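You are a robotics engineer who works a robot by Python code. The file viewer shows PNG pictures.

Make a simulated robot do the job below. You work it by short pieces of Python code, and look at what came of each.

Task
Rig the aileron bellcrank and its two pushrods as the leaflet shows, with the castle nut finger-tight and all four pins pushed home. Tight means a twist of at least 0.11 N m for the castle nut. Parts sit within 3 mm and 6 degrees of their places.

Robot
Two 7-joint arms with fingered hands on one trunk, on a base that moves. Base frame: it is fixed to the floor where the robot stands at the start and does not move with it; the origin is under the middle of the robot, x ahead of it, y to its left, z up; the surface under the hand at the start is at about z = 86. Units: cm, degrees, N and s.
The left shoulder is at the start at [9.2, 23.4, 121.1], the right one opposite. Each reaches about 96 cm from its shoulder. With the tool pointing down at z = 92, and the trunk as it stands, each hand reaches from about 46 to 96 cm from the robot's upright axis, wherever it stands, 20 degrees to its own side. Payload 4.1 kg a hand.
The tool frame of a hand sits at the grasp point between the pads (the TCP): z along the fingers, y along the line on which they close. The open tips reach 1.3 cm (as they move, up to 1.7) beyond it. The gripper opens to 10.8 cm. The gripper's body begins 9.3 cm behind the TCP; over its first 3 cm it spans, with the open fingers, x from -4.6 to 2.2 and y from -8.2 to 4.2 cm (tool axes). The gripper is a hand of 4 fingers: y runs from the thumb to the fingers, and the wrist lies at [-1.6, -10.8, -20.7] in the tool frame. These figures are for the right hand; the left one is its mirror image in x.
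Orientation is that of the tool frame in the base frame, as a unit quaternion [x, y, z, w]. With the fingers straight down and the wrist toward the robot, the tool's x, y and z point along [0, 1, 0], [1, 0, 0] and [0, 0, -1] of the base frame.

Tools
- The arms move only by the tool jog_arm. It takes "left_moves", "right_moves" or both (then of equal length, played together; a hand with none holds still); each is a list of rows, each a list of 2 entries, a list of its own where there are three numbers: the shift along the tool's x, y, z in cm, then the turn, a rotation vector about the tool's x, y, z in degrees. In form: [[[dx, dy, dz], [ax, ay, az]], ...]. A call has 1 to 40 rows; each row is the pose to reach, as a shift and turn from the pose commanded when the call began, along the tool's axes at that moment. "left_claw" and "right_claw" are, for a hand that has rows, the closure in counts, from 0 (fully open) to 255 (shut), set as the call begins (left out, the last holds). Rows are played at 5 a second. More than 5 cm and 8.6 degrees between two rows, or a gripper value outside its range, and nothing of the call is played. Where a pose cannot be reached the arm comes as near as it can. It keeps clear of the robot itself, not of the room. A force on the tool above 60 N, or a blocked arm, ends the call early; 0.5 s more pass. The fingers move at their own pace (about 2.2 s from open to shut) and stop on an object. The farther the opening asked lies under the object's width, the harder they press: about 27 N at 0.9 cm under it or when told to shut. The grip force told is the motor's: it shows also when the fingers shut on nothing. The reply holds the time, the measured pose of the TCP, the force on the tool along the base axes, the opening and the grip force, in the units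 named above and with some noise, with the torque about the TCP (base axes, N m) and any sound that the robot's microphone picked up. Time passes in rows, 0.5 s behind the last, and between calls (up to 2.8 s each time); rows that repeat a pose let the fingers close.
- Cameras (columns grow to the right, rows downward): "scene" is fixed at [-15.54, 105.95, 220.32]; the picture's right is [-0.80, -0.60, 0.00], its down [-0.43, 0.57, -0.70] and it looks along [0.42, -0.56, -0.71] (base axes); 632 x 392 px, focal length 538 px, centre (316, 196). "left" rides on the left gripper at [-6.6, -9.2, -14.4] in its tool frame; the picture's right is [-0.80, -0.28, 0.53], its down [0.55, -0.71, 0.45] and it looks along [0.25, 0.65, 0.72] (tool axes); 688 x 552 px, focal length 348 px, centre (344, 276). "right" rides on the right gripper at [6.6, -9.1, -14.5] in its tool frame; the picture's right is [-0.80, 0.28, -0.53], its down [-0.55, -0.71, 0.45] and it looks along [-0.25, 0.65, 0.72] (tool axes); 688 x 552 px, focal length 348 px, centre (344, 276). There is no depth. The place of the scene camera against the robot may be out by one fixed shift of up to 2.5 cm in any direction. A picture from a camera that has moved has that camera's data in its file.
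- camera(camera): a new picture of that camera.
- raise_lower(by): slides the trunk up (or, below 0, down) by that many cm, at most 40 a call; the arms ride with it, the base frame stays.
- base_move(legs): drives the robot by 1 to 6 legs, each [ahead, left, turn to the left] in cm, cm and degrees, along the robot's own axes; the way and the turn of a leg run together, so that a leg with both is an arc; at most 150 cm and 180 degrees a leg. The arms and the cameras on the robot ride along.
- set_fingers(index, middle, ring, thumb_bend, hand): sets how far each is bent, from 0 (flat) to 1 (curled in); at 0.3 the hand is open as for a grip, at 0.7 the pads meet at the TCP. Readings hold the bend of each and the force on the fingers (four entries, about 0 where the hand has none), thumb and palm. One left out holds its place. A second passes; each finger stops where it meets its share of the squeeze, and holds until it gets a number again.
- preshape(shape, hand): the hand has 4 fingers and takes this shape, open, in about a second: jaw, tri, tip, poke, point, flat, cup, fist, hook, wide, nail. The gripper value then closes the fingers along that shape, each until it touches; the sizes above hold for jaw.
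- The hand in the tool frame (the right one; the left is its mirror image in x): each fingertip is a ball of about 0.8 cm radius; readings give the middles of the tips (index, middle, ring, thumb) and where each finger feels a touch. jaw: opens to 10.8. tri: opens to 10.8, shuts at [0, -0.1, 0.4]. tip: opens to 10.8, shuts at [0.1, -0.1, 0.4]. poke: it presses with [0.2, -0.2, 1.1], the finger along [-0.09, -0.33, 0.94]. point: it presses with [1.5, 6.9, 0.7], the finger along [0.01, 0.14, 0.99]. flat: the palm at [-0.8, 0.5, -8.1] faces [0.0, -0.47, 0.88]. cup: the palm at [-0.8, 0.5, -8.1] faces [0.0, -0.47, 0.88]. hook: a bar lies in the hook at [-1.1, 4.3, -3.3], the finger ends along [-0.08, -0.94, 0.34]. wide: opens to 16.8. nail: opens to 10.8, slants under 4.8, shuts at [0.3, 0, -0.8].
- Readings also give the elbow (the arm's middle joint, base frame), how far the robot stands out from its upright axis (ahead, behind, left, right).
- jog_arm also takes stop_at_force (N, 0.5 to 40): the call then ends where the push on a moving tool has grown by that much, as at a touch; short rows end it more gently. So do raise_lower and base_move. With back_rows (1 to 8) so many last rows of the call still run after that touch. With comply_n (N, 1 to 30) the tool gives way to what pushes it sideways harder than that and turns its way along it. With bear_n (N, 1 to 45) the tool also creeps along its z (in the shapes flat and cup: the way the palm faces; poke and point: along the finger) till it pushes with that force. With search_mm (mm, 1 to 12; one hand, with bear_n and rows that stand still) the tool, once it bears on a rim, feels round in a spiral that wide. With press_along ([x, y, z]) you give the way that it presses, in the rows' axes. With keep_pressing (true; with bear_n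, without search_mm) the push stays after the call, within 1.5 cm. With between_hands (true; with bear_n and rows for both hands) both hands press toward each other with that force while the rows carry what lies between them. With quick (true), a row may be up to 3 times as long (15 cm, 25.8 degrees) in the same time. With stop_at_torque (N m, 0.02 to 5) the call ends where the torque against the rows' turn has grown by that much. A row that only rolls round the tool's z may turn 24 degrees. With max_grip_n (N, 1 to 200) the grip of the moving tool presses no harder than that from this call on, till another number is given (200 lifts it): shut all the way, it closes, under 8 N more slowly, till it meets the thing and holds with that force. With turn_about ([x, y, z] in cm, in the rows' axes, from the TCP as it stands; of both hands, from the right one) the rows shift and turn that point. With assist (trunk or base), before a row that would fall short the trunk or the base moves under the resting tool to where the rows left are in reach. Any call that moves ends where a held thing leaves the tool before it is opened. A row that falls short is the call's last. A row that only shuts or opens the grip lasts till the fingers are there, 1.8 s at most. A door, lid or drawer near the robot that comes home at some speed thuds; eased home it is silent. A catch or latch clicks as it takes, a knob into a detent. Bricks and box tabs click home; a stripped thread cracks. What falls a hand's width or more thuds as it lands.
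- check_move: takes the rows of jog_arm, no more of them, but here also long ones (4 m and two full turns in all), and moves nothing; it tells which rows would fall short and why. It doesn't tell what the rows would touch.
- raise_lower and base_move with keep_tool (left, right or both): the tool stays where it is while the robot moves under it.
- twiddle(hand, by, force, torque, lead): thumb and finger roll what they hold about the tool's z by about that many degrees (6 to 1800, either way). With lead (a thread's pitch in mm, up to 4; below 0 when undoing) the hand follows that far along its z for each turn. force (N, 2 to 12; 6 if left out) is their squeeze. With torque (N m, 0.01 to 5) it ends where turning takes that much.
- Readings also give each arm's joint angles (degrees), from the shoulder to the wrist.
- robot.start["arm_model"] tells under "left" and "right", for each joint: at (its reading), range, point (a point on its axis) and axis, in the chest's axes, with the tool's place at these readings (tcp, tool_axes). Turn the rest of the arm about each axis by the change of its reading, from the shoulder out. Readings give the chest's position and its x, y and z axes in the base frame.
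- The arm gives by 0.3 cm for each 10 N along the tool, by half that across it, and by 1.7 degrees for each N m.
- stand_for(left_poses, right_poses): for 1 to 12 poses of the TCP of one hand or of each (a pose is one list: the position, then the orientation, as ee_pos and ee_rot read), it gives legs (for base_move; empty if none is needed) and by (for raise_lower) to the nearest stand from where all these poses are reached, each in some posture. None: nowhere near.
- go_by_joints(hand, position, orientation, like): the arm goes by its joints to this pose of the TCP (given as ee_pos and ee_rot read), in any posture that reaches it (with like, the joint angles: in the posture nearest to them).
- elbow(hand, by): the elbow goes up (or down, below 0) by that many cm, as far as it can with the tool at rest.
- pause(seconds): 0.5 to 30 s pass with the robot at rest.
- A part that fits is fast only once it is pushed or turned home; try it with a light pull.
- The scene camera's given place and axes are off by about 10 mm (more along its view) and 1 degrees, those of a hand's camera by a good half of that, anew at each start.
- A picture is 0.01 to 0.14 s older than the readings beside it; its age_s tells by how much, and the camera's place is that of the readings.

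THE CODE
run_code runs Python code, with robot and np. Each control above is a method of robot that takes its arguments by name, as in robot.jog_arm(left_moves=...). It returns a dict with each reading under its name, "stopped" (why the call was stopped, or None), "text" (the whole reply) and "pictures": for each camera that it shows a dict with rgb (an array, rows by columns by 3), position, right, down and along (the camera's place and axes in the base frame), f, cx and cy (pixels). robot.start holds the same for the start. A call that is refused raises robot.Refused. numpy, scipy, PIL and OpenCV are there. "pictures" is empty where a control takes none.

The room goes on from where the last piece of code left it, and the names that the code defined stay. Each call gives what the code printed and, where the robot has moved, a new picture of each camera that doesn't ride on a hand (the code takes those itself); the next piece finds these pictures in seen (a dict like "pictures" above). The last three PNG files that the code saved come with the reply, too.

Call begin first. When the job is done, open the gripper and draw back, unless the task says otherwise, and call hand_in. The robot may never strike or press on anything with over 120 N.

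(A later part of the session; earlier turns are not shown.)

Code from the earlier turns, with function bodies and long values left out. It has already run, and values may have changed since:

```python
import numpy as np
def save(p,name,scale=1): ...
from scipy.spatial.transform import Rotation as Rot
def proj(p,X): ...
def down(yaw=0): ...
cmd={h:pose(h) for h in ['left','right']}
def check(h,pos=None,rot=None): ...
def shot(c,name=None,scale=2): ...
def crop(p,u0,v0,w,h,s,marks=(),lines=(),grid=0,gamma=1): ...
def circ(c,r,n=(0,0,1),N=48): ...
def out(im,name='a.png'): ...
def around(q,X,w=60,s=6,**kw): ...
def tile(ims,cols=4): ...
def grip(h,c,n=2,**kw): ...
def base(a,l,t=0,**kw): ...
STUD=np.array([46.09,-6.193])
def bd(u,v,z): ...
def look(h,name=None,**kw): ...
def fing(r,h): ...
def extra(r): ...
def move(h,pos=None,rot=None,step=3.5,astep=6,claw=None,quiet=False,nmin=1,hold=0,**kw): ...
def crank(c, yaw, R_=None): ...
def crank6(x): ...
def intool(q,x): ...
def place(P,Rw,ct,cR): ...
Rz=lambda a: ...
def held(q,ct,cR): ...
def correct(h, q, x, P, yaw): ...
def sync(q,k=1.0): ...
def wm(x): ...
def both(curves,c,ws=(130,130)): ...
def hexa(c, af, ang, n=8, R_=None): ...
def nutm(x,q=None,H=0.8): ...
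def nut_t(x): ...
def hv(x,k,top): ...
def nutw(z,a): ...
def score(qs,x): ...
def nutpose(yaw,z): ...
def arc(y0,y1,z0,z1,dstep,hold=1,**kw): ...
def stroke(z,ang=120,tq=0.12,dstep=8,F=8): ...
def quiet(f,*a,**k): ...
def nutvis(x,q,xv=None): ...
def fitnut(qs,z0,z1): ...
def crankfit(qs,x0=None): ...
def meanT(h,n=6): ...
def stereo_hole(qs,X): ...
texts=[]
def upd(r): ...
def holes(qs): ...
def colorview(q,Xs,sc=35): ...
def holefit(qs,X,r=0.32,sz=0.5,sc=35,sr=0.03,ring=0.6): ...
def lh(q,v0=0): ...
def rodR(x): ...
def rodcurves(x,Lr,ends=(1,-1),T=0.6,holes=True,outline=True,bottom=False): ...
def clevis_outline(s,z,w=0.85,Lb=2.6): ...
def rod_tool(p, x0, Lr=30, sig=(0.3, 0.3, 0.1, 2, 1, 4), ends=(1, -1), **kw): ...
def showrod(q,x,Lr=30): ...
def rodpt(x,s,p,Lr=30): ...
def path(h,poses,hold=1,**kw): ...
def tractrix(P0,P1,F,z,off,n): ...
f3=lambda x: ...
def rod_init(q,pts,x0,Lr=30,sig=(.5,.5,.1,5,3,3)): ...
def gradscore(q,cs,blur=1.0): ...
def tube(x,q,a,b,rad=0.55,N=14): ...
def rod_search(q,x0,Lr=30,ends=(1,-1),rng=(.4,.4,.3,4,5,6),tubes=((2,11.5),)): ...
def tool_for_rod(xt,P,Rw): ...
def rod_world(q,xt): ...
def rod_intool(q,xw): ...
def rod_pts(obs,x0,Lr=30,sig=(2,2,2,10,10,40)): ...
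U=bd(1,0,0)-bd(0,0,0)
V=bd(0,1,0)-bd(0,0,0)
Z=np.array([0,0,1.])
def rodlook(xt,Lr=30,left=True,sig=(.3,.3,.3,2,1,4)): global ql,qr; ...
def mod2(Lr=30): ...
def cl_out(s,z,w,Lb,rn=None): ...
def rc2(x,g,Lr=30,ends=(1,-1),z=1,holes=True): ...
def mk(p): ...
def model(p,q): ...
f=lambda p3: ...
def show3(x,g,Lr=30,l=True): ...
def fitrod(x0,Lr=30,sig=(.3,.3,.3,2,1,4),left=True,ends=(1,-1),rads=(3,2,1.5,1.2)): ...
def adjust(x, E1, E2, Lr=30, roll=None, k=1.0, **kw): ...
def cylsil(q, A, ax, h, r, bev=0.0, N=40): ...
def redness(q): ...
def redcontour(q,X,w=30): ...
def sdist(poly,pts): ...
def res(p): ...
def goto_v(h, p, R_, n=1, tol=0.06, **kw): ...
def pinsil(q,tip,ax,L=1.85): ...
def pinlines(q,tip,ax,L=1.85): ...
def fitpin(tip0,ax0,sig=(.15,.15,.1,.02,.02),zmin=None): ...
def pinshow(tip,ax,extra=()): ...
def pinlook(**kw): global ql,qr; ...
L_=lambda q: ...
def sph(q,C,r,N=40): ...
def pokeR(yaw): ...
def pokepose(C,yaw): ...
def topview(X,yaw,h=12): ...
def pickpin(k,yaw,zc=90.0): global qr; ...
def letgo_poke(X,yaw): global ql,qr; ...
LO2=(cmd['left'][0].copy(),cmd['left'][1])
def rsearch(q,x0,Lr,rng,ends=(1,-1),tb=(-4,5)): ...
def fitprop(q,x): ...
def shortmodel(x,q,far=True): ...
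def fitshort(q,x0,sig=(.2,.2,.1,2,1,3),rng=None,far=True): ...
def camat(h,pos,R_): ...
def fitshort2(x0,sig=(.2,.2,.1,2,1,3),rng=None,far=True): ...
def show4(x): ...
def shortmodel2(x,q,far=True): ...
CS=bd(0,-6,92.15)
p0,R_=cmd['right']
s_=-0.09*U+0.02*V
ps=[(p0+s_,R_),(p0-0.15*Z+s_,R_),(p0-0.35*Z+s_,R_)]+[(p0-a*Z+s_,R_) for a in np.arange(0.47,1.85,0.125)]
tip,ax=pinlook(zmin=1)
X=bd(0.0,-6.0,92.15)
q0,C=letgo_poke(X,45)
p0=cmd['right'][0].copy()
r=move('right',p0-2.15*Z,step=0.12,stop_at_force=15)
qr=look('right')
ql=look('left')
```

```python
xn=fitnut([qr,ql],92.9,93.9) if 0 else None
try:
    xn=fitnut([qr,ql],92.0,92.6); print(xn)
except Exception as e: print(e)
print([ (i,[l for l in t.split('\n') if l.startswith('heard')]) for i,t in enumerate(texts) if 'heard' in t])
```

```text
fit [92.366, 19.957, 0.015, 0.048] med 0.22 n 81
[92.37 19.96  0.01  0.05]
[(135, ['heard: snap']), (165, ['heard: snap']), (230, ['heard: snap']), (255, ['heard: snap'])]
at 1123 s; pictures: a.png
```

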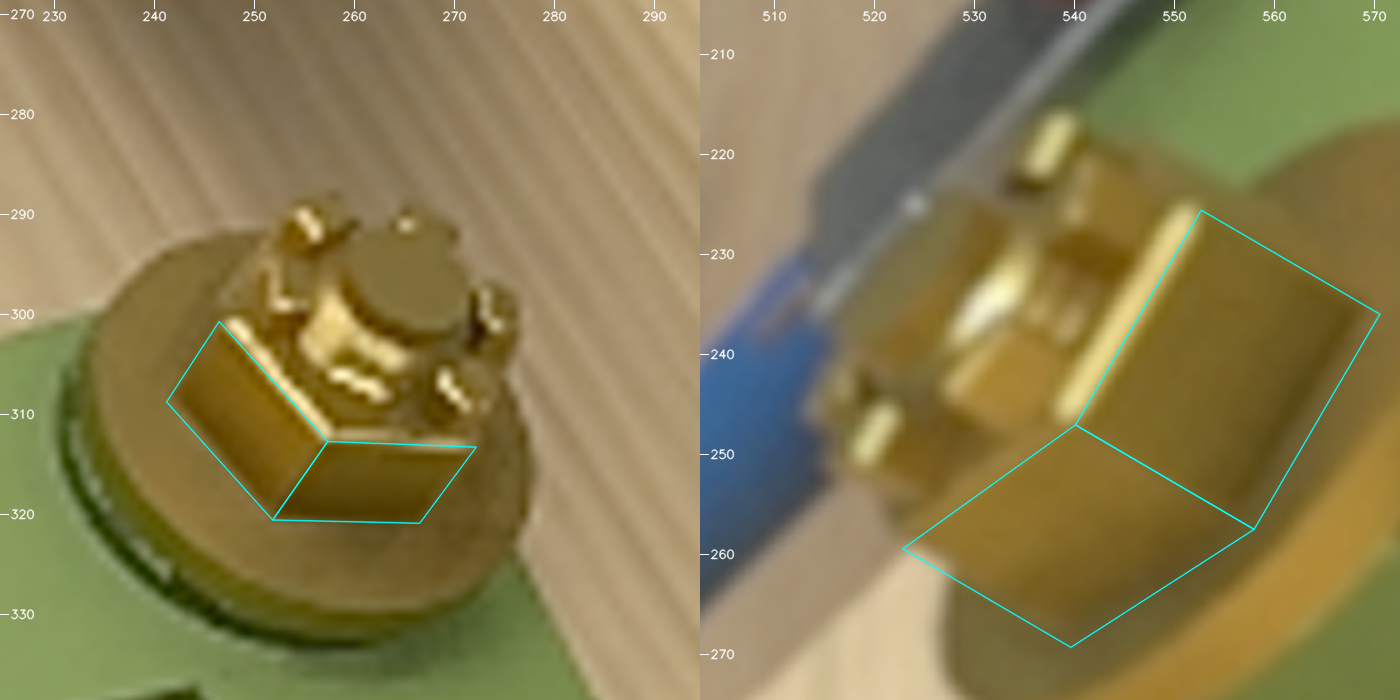

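```python
import re
for i,t in enumerate(texts[:110]):
    d={l.split(':')[0]:l.split(':',1)[1].strip() for l in t.split('\n') if ':' in l}
    try:
        pos=eval(d['right_ee_pos'])
        if np.linalg.norm(np.array(pos[:2])-STUD)<1.5 and pos[2]<94.5:
            R_=Rot.from_quat(eval(d['right_ee_rot'])); yy=np.degrees(np.arctan2(*R_.apply([0,1,0])[[1,0]]))
            print(i,d['time'],'yaw %.1f'%yy,'T',d['right_wrist_torque'],'F',d['right_ft_force'],'g',d['right_grasp_force'],'w',d['right_grip_width'],[l[:90] for l in t.split('\n') if l.startswith('stopped')])
    except Exception as e: pass
print(texts[0][:60])
```

```text
1 613.2 yaw 26.1 T [0.01, 0.0, -0.01] F [-0.5, 0.6, -0.7] g 0.1 w 2.07 []
2 613.7 yaw 26.1 T [0.0, -0.01, -0.01] F [0.2, -0.1, 0.0] g 0.0 w 2.07 []
3 615.2 yaw 26.0 T [0.03, -0.12, -0.04] F [0.6, -0.7, 2.1] g 27.1 w 1.09 []
4 615.7 yaw 26.0 T [0.06, -0.14, -0.04] F [0.6, -0.9, 2.4] g 26.7 w 1.06 []
5 616.2 yaw 26.0 T [0.04, -0.12, -0.04] F [0.3, -1.8, 2.1] g 26.9 w 1.06 []
6 621.6 yaw 1.0 T [0.02, -0.07, 0.21] F [0.2, 0.3, 2.8] g 26.7 w 1.07 []
7 622.1 yaw 1.0 T [0.0, -0.04, 0.2] F [-0.2, -1.1, 4.9] g 27.2 w 1.07 []
8 622.6 yaw 1.0 T [0.01, 0.01, 0.19] F [-1.0, -0.5, 5.2] g 26.8 w 1.07 []
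9 623.1 yaw 1.0 T [0.02, 0.0, 0.16] F [-0.5, -0.4, 4.4] g 27.1 w 1.07 []
10 624.9 yaw 0.8 T [0.0, -0.03, 0.03] F [-0.1, -0.5, 0.1] g 0.0 w 3.05 []
time: 611.2
left_ee_pos: [50.5, 14.01, 99.93]
left_ee_rot: [
at 1123 s; pictures: none, as the robot has not moved
```

```python
ql_low=ql
move('left',cmd['left'][0]+9*Z,step=2.5)
move('right',cmd['right'][0]+7*Z,step=2.5)
pl=np.array([40,52,110.]); print(check('left',pl,LO2[1])); move('left',pl)
views=[]
for p,yaw in ((bd(4,2,102),20),(bd(12,-6,102),60)):
    if check('right',p,down(yaw)):
        move('right',p,down(yaw),hold=1); views.append(look('right'))
p=bd(2,22,103)
if check('right',p,down(10)): move('right',p,down(10),hold=1); views.append(look('right'))
pins={'stick':bd(-7,30,92.17),'crankL':bd(-7,0,92.12),'crankS':bd(0,-6,92.15),'aileron':bd(17,-6,92.17)}
ims=[]
for k,Xp in pins.items():
    for q in views:
        u=proj(q,Xp+Z)
        if 35<u[0]<650 and 35<u[1]<520 and (Xp-q['position'])@q['along']>0 and not(u[0]>320 and 185<u[1]<470):
            ims.append(around(q,Xp+0.5*Z,70,6,gamma=.7,grid=0,lines=[proj(q,cylsil(q,Xp,Z,1.45,.72,.08))])); print(k,q['id'])
out(tile(ims,3)); save(views[0],'r.png',2)
```

```text
[cmd reset] [ 52.58  -1.36 100.48]
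left t 1124.2 pos [ 52.56  -1.38 100.36] rot [ -0.35 -50.31 -61.74] F [-1.7, -0.5, 0.2] T [-0.01, 0.04, -0.03] w 0.0 g 0.0 stopped None
    ['left hand out of reach, approached as far as the arm can: row 2 (row 2: joint 5 at its end (1 is at the shoulder); short by 1.0 cm and 0.0 degrees)']
right t 1125.1 pos [ 47.   -12.45 103.23] rot [  8.5  -13.    44.41] F [-0.2, -1.3, -0.7] T [0.0, 0.0, 0.02] w 0.0 g 0.1 stopped None
True
left t 1129.8 pos [ 40.12  52.32 109.99] rot [ -0.09 -50.41 -61.59] F [-1.3, -0.1, -0.1] T [-0.01, 0.0, 0.02] w 0.0 g 0.0 stopped None
[ 49.85  -3.77 102.  ] right hand would fall short: row 4 (row 4: joint 6, 7 at its end (1 is at the shoulder); short by 1.0 cm and 3.0 degrees; another posture of the arm reaches the last pose; with assist the robot looks for a place from which the rows are in reach)
right fingertips at the last pose, as now bent (base frame): [[49.7, -3.6, 101.7], [49.8, -5.0, 107.1], [50.1, -6.7, 107.9], [49.3, -3.4, 106.4]]
right t 1131.9 pos [ 58.6  -11.07 102.02] rot [ 0.   -0.34 60.09] F [0.0, -0.3, -0.2] T [0.01, 0.02, -0.01] w 0.0 g 0.0 stopped None
loc right 94 ['s1', 'bFR', 'aScrew'] corr [-0.05 -0.02  0.07  0.05  0.03  0.03] med 0.26
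  vtcp [ 58.61 -11.04 102.02] vrot [-0.04 -0.34 60.15] cmd [ 58.67 -10.87 102.  ]
[ 45.71  15.89 103.  ] right hand would fall short: row 4, 5, 6, 7 (row 4: joint 3, 7 at its end (1 is at the shoulder); short by 1.2 cm and 3.0 degrees; another posture of the arm reaches the last pose; with assist the robot looks for a place from which the rows are in reach)
right fingertips at the last pose, as now bent (base frame): [[45.6, 16.1, 102.7], [45.4, 14.7, 108.1], [45.4, 13.0, 108.9], [45.2, 16.3, 107.4]]
crankS 317
at 1132 s; pictures: scene, a.png, r.png
```

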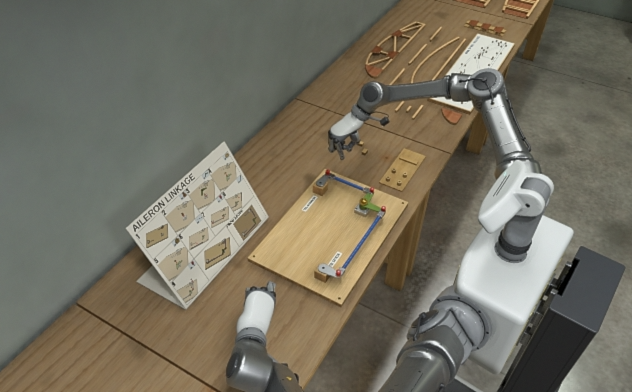

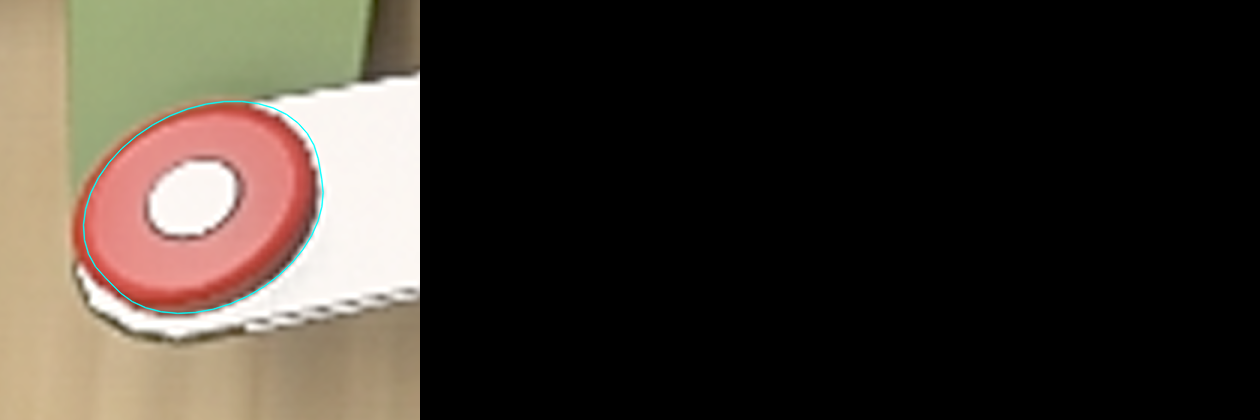

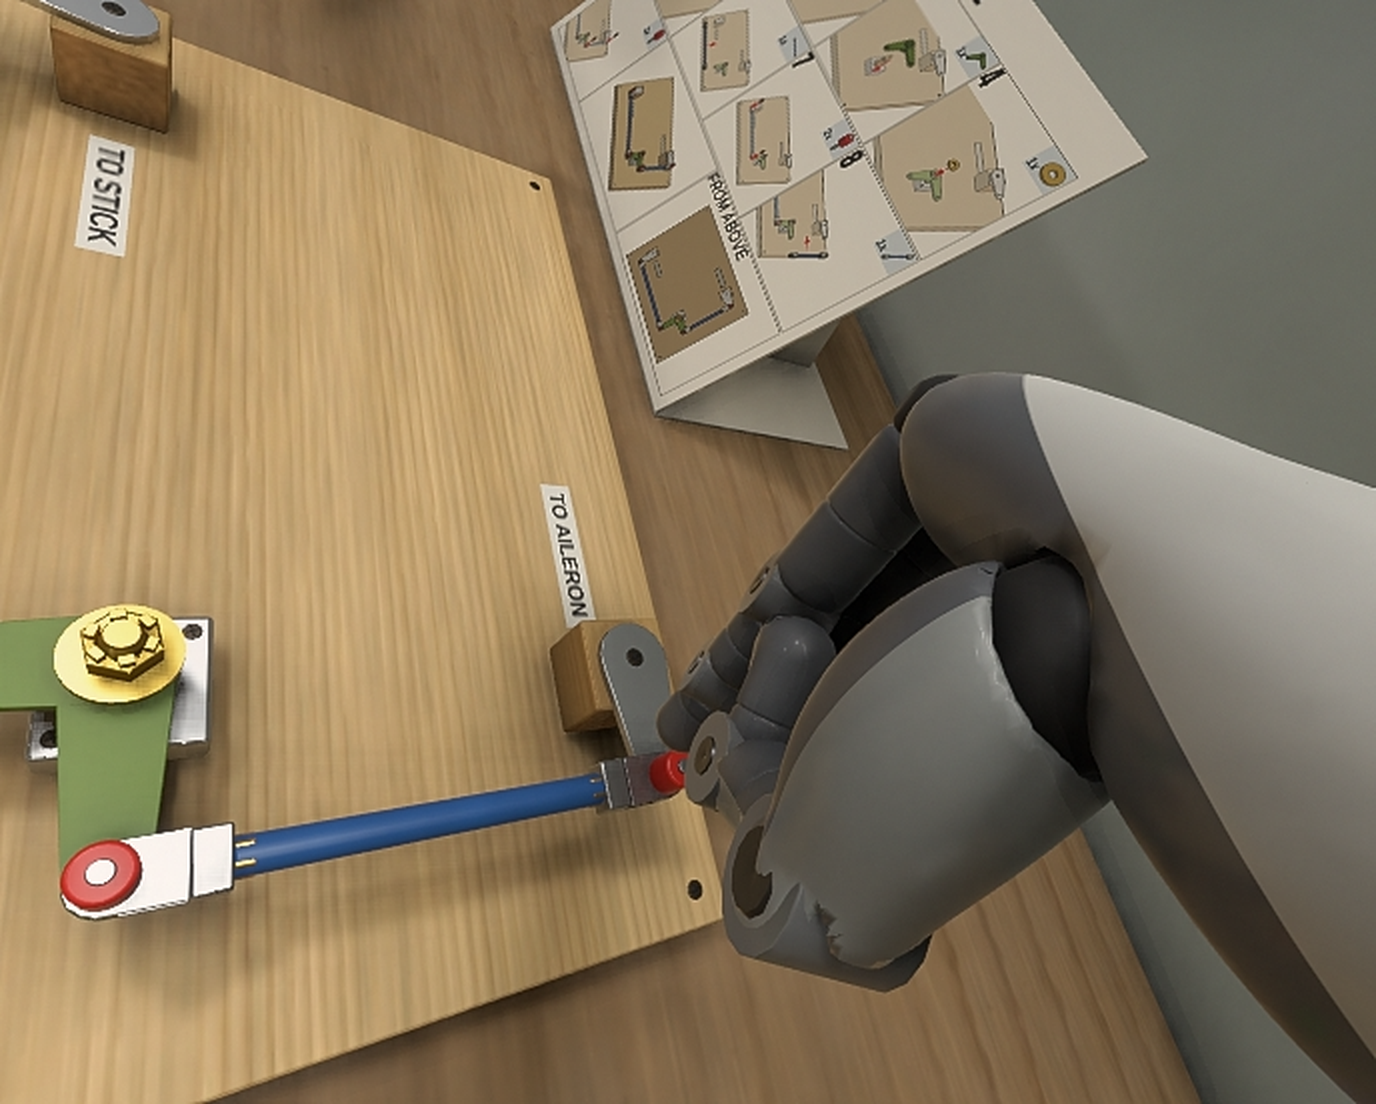

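```python
move('right',cmd['right'][0]+2*Z)
upd(robot.preshape(shape='jaw',hand='right')); upd(robot.preshape(shape='jaw',hand='left'))
grip('right',0,3); grip('left',0,3)
base(-12,-8)
p=np.array([50,-26,101.]); R_=down(75)
if check('right',p,R_): move('right',p,R_,hold=1)
qr=look('right','r.png'); ims=[]
for k,Xp in pins.items():
    u=proj(qr,Xp); print(k,u)
    ims.append(around(qr,Xp+0.3*Z,54,8,gamma=.7,grid=0,lines=[proj(qr,cylsil(qr,Xp,Z,1.45,.72,.08))]))
out(tile(ims,2))
```

```text
right t 1132.5 pos [ 58.68 -11.03 104.07] rot [-0.08 -0.42 60.09] F [-0.3, -0.2, 0.1] T [0.0, -0.01, -0.01] w 0.0 g 0.1 stopped None
base [-22.1, 10.08, -0.3] None
right t 1140.5 pos [ 49.88 -25.86 100.94] rot [-0.17 -0.17 75.05] F [0.2, -0.6, 0.1] T [-0.02, 0.01, -0.02] w 10.45 g 0.1 stopped None
loc right 60 ['s2', 'bNR'] corr [-0.01  0.04 -0.02  0.    0.12 -0.02] med 0.31
  vtcp [ 49.92 -25.8  100.86] vrot [-0.03 -0.12 75.04] cmd [ 50. -26. 101.]
stick [245.3   -3.59]
crankL [202.44 148.48]
crankS [273.12 228.9 ]
aileron [419.25 278.92]
at 1141 s; pictures: scene, r.png, a.png
```

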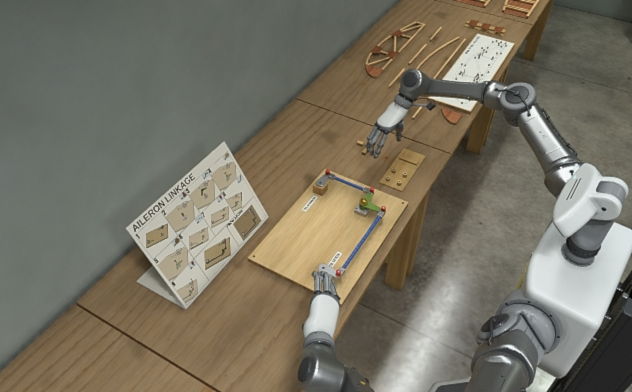

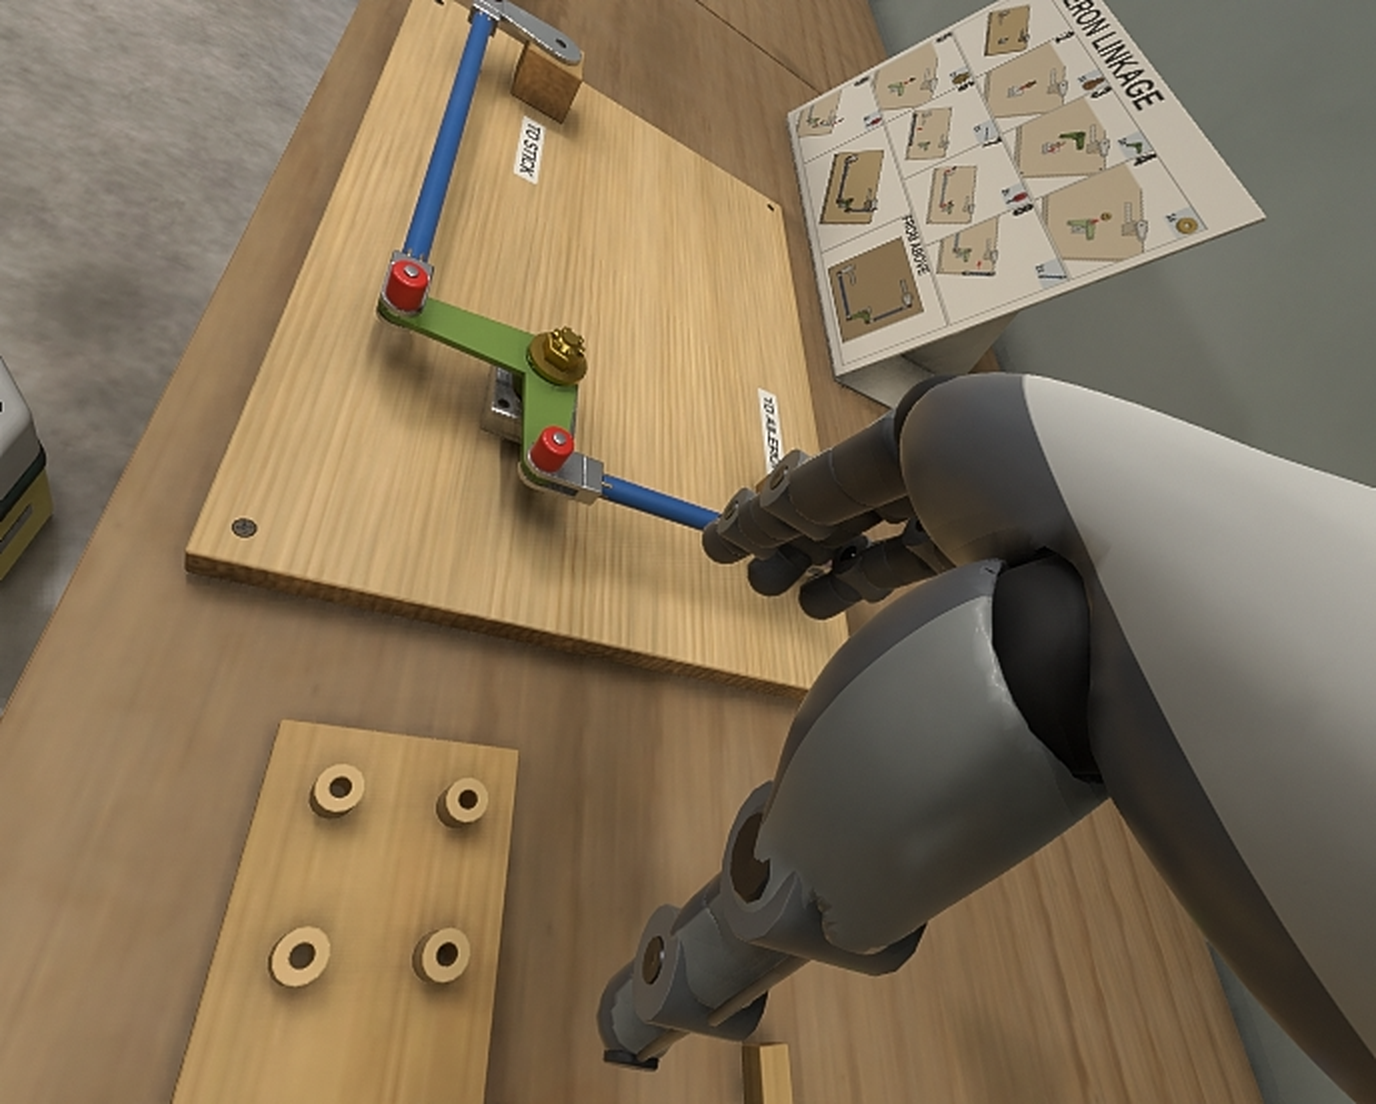

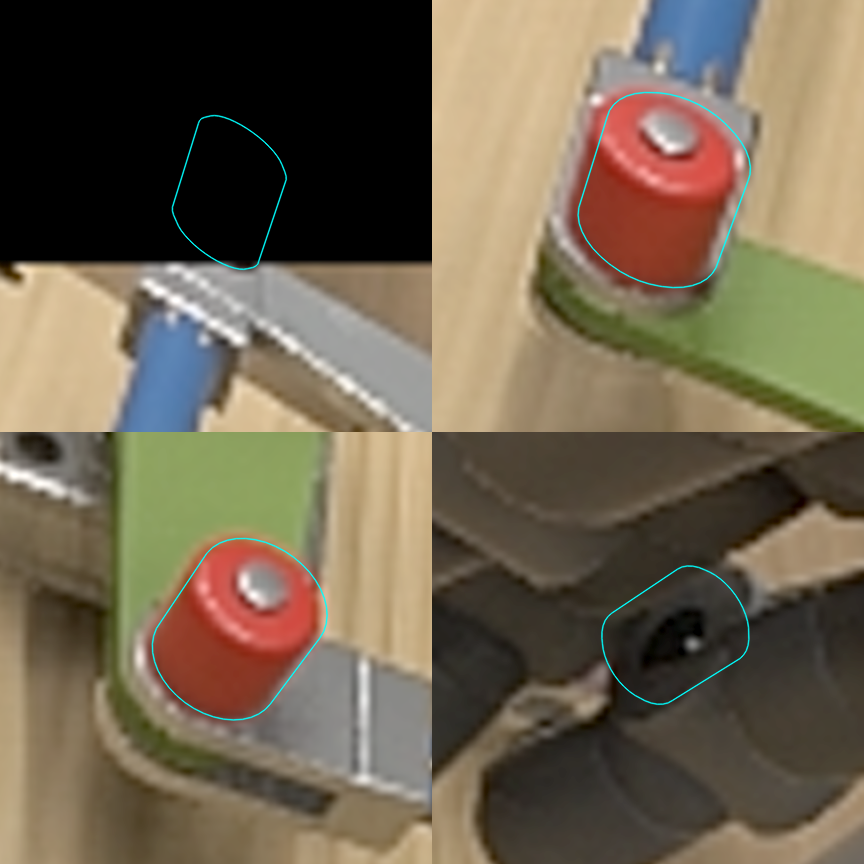

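```python
ql=look('left')
p=np.array([62,-27,101.]); R_=down(85)
if check('right',p,R_): move('right',p,R_,hold=1)
qr=look('right')
ims=[around(q,pins[k]+0.3*Z,54,9,gamma=.7,grid=0,lines=[proj(q,cylsil(q,pins[k],Z,1.45,.72,.08))]) for q,k in ((ql,'stick'),(qr,'aileron'))]
out(tile(ims,2))
p=np.array([46,-27,106.]); R_=down(70)
if check('right',p,R_): move('right',p,R_)
base(-22,0)
r=upd(robot.pause(seconds=3)); print(r['left_grip_width'],r['right_grip_width'],r['left_ee_pos'],r['right_ee_pos'])
qs=shot('scene'); out(crop(qs,230,130,220,190,5),'s.png')
print([l for t in texts for l in t.split('\n') if l.startswith('heard')])
```

```text
loc left 4 ['kScrew', 'bNL'] corr [ 0.03 -0.02 -0.03  0.    0.04  0.06] med 0.17
  vtcp [ 28.13  44.2  110.1 ] vrot [ -0.04 -50.4  -61.56] cmd [ 28.02  44.28 110.07]
[ 62. -27. 101.] right hand would fall short: row 2, 3 (row 2: the arm is stretched; short by 2.5 cm and 2.0 degrees; no clear posture reaches the last pose from here; it does with the base 20.0 cm ahead and 0.0 to the left; with assist the robot looks for a place from which the rows are in reach)
right fingertips at the last pose, as now bent (base frame): [[61.5, -20.6, 100.5], [63.4, -20.8, 100.5], [65.1, -20.9, 100.9], [62.1, -33.0, 100.8]]
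loc right 61 ['s2', 'bNR'] corr [-0.01  0.03  0.   -0.01  0.14 -0.03] med 0.3
  vtcp [ 49.92 -25.82 100.88] vrot [-0.03 -0.1  75.02] cmd [ 50. -26. 101.]
right t 1141.4 pos [ 45.75 -26.78 105.77] rot [-0.52  0.   70.08] F [0.4, 0.3, 0.1] T [-0.01, 0.0, 0.0] w 10.45 g 0.0 stopped None
base [-43.59, 10.22, -0.2] None
10.68 10.45 [6.18, 44.38, 110.05] [23.88, -26.79, 105.87]
['heard: snap', 'heard: snap', 'heard: snap', 'heard: snap']
at 1148 s; pictures: scene, a.png, s.png
```

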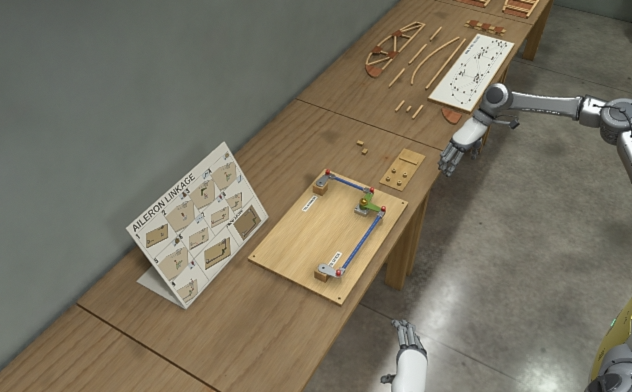

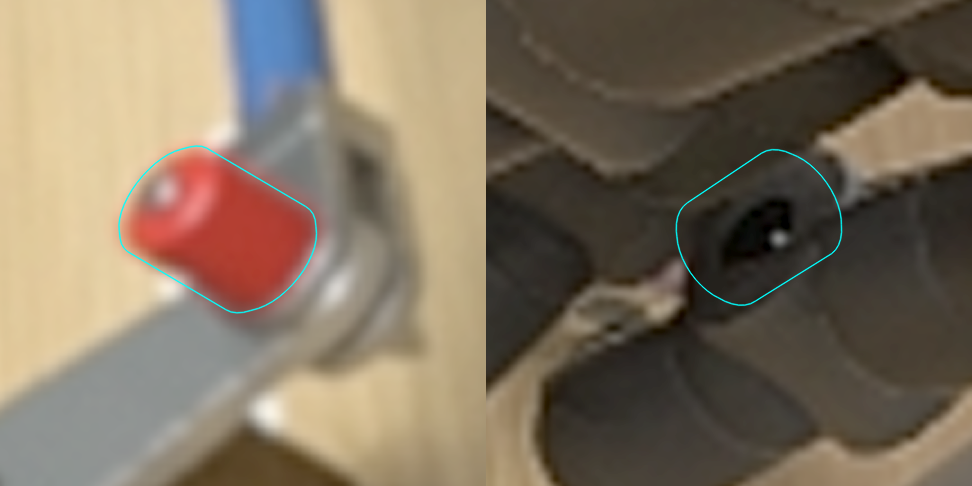

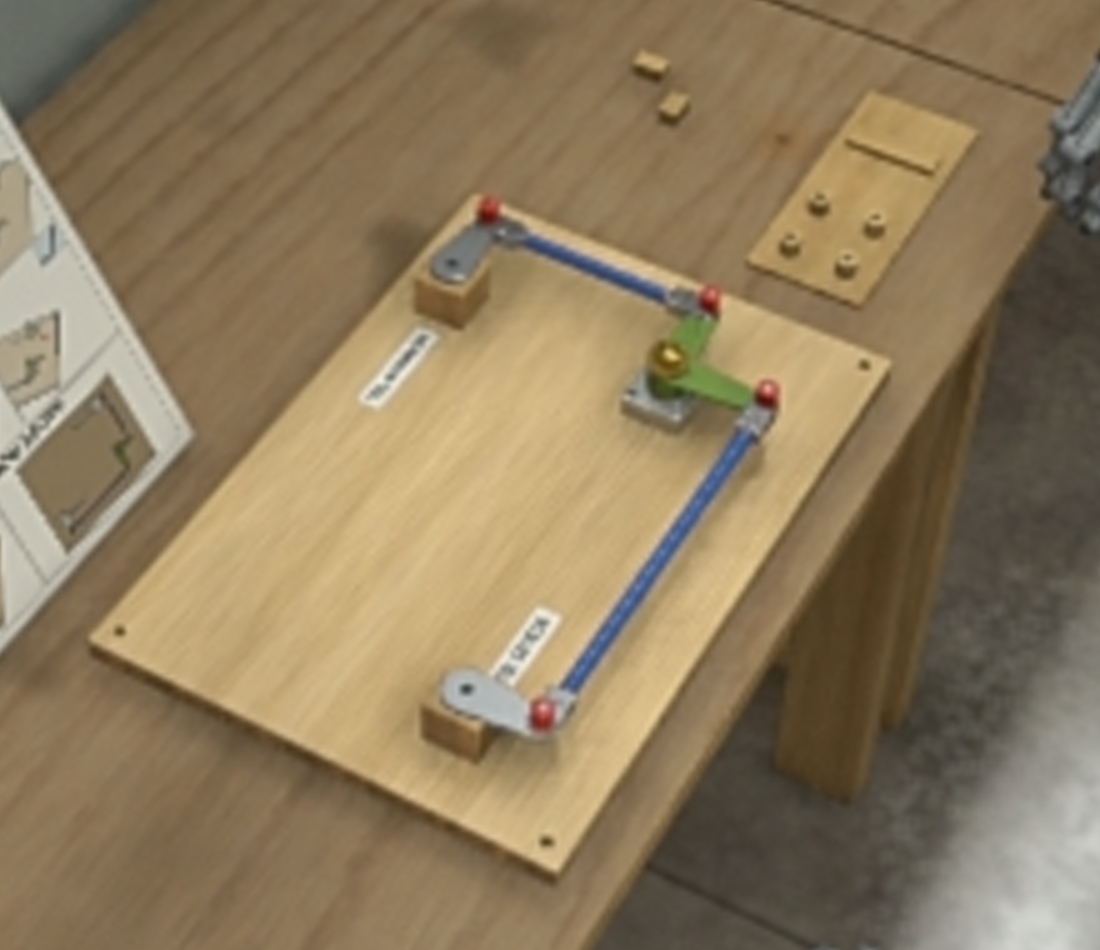

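```python
out(around(ql_low,pins['aileron'],60,12,gamma=.7,grid=0,lines=[proj(ql_low,cylsil(ql_low,pins['aileron'],Z,1.45,.72,.08))]))
```

```text
at 1148 s; pictures: a.png
```

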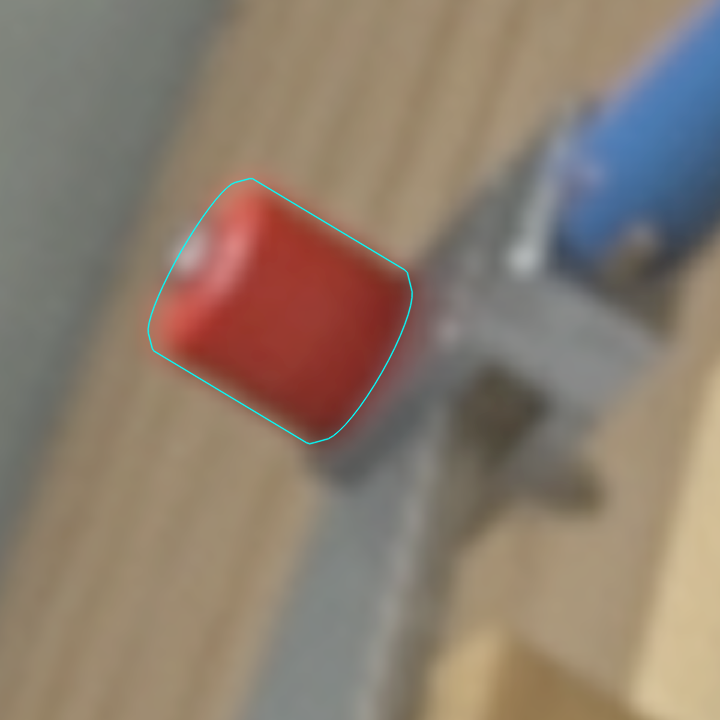

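Request:
hand_in()

```text
Handed in.
```

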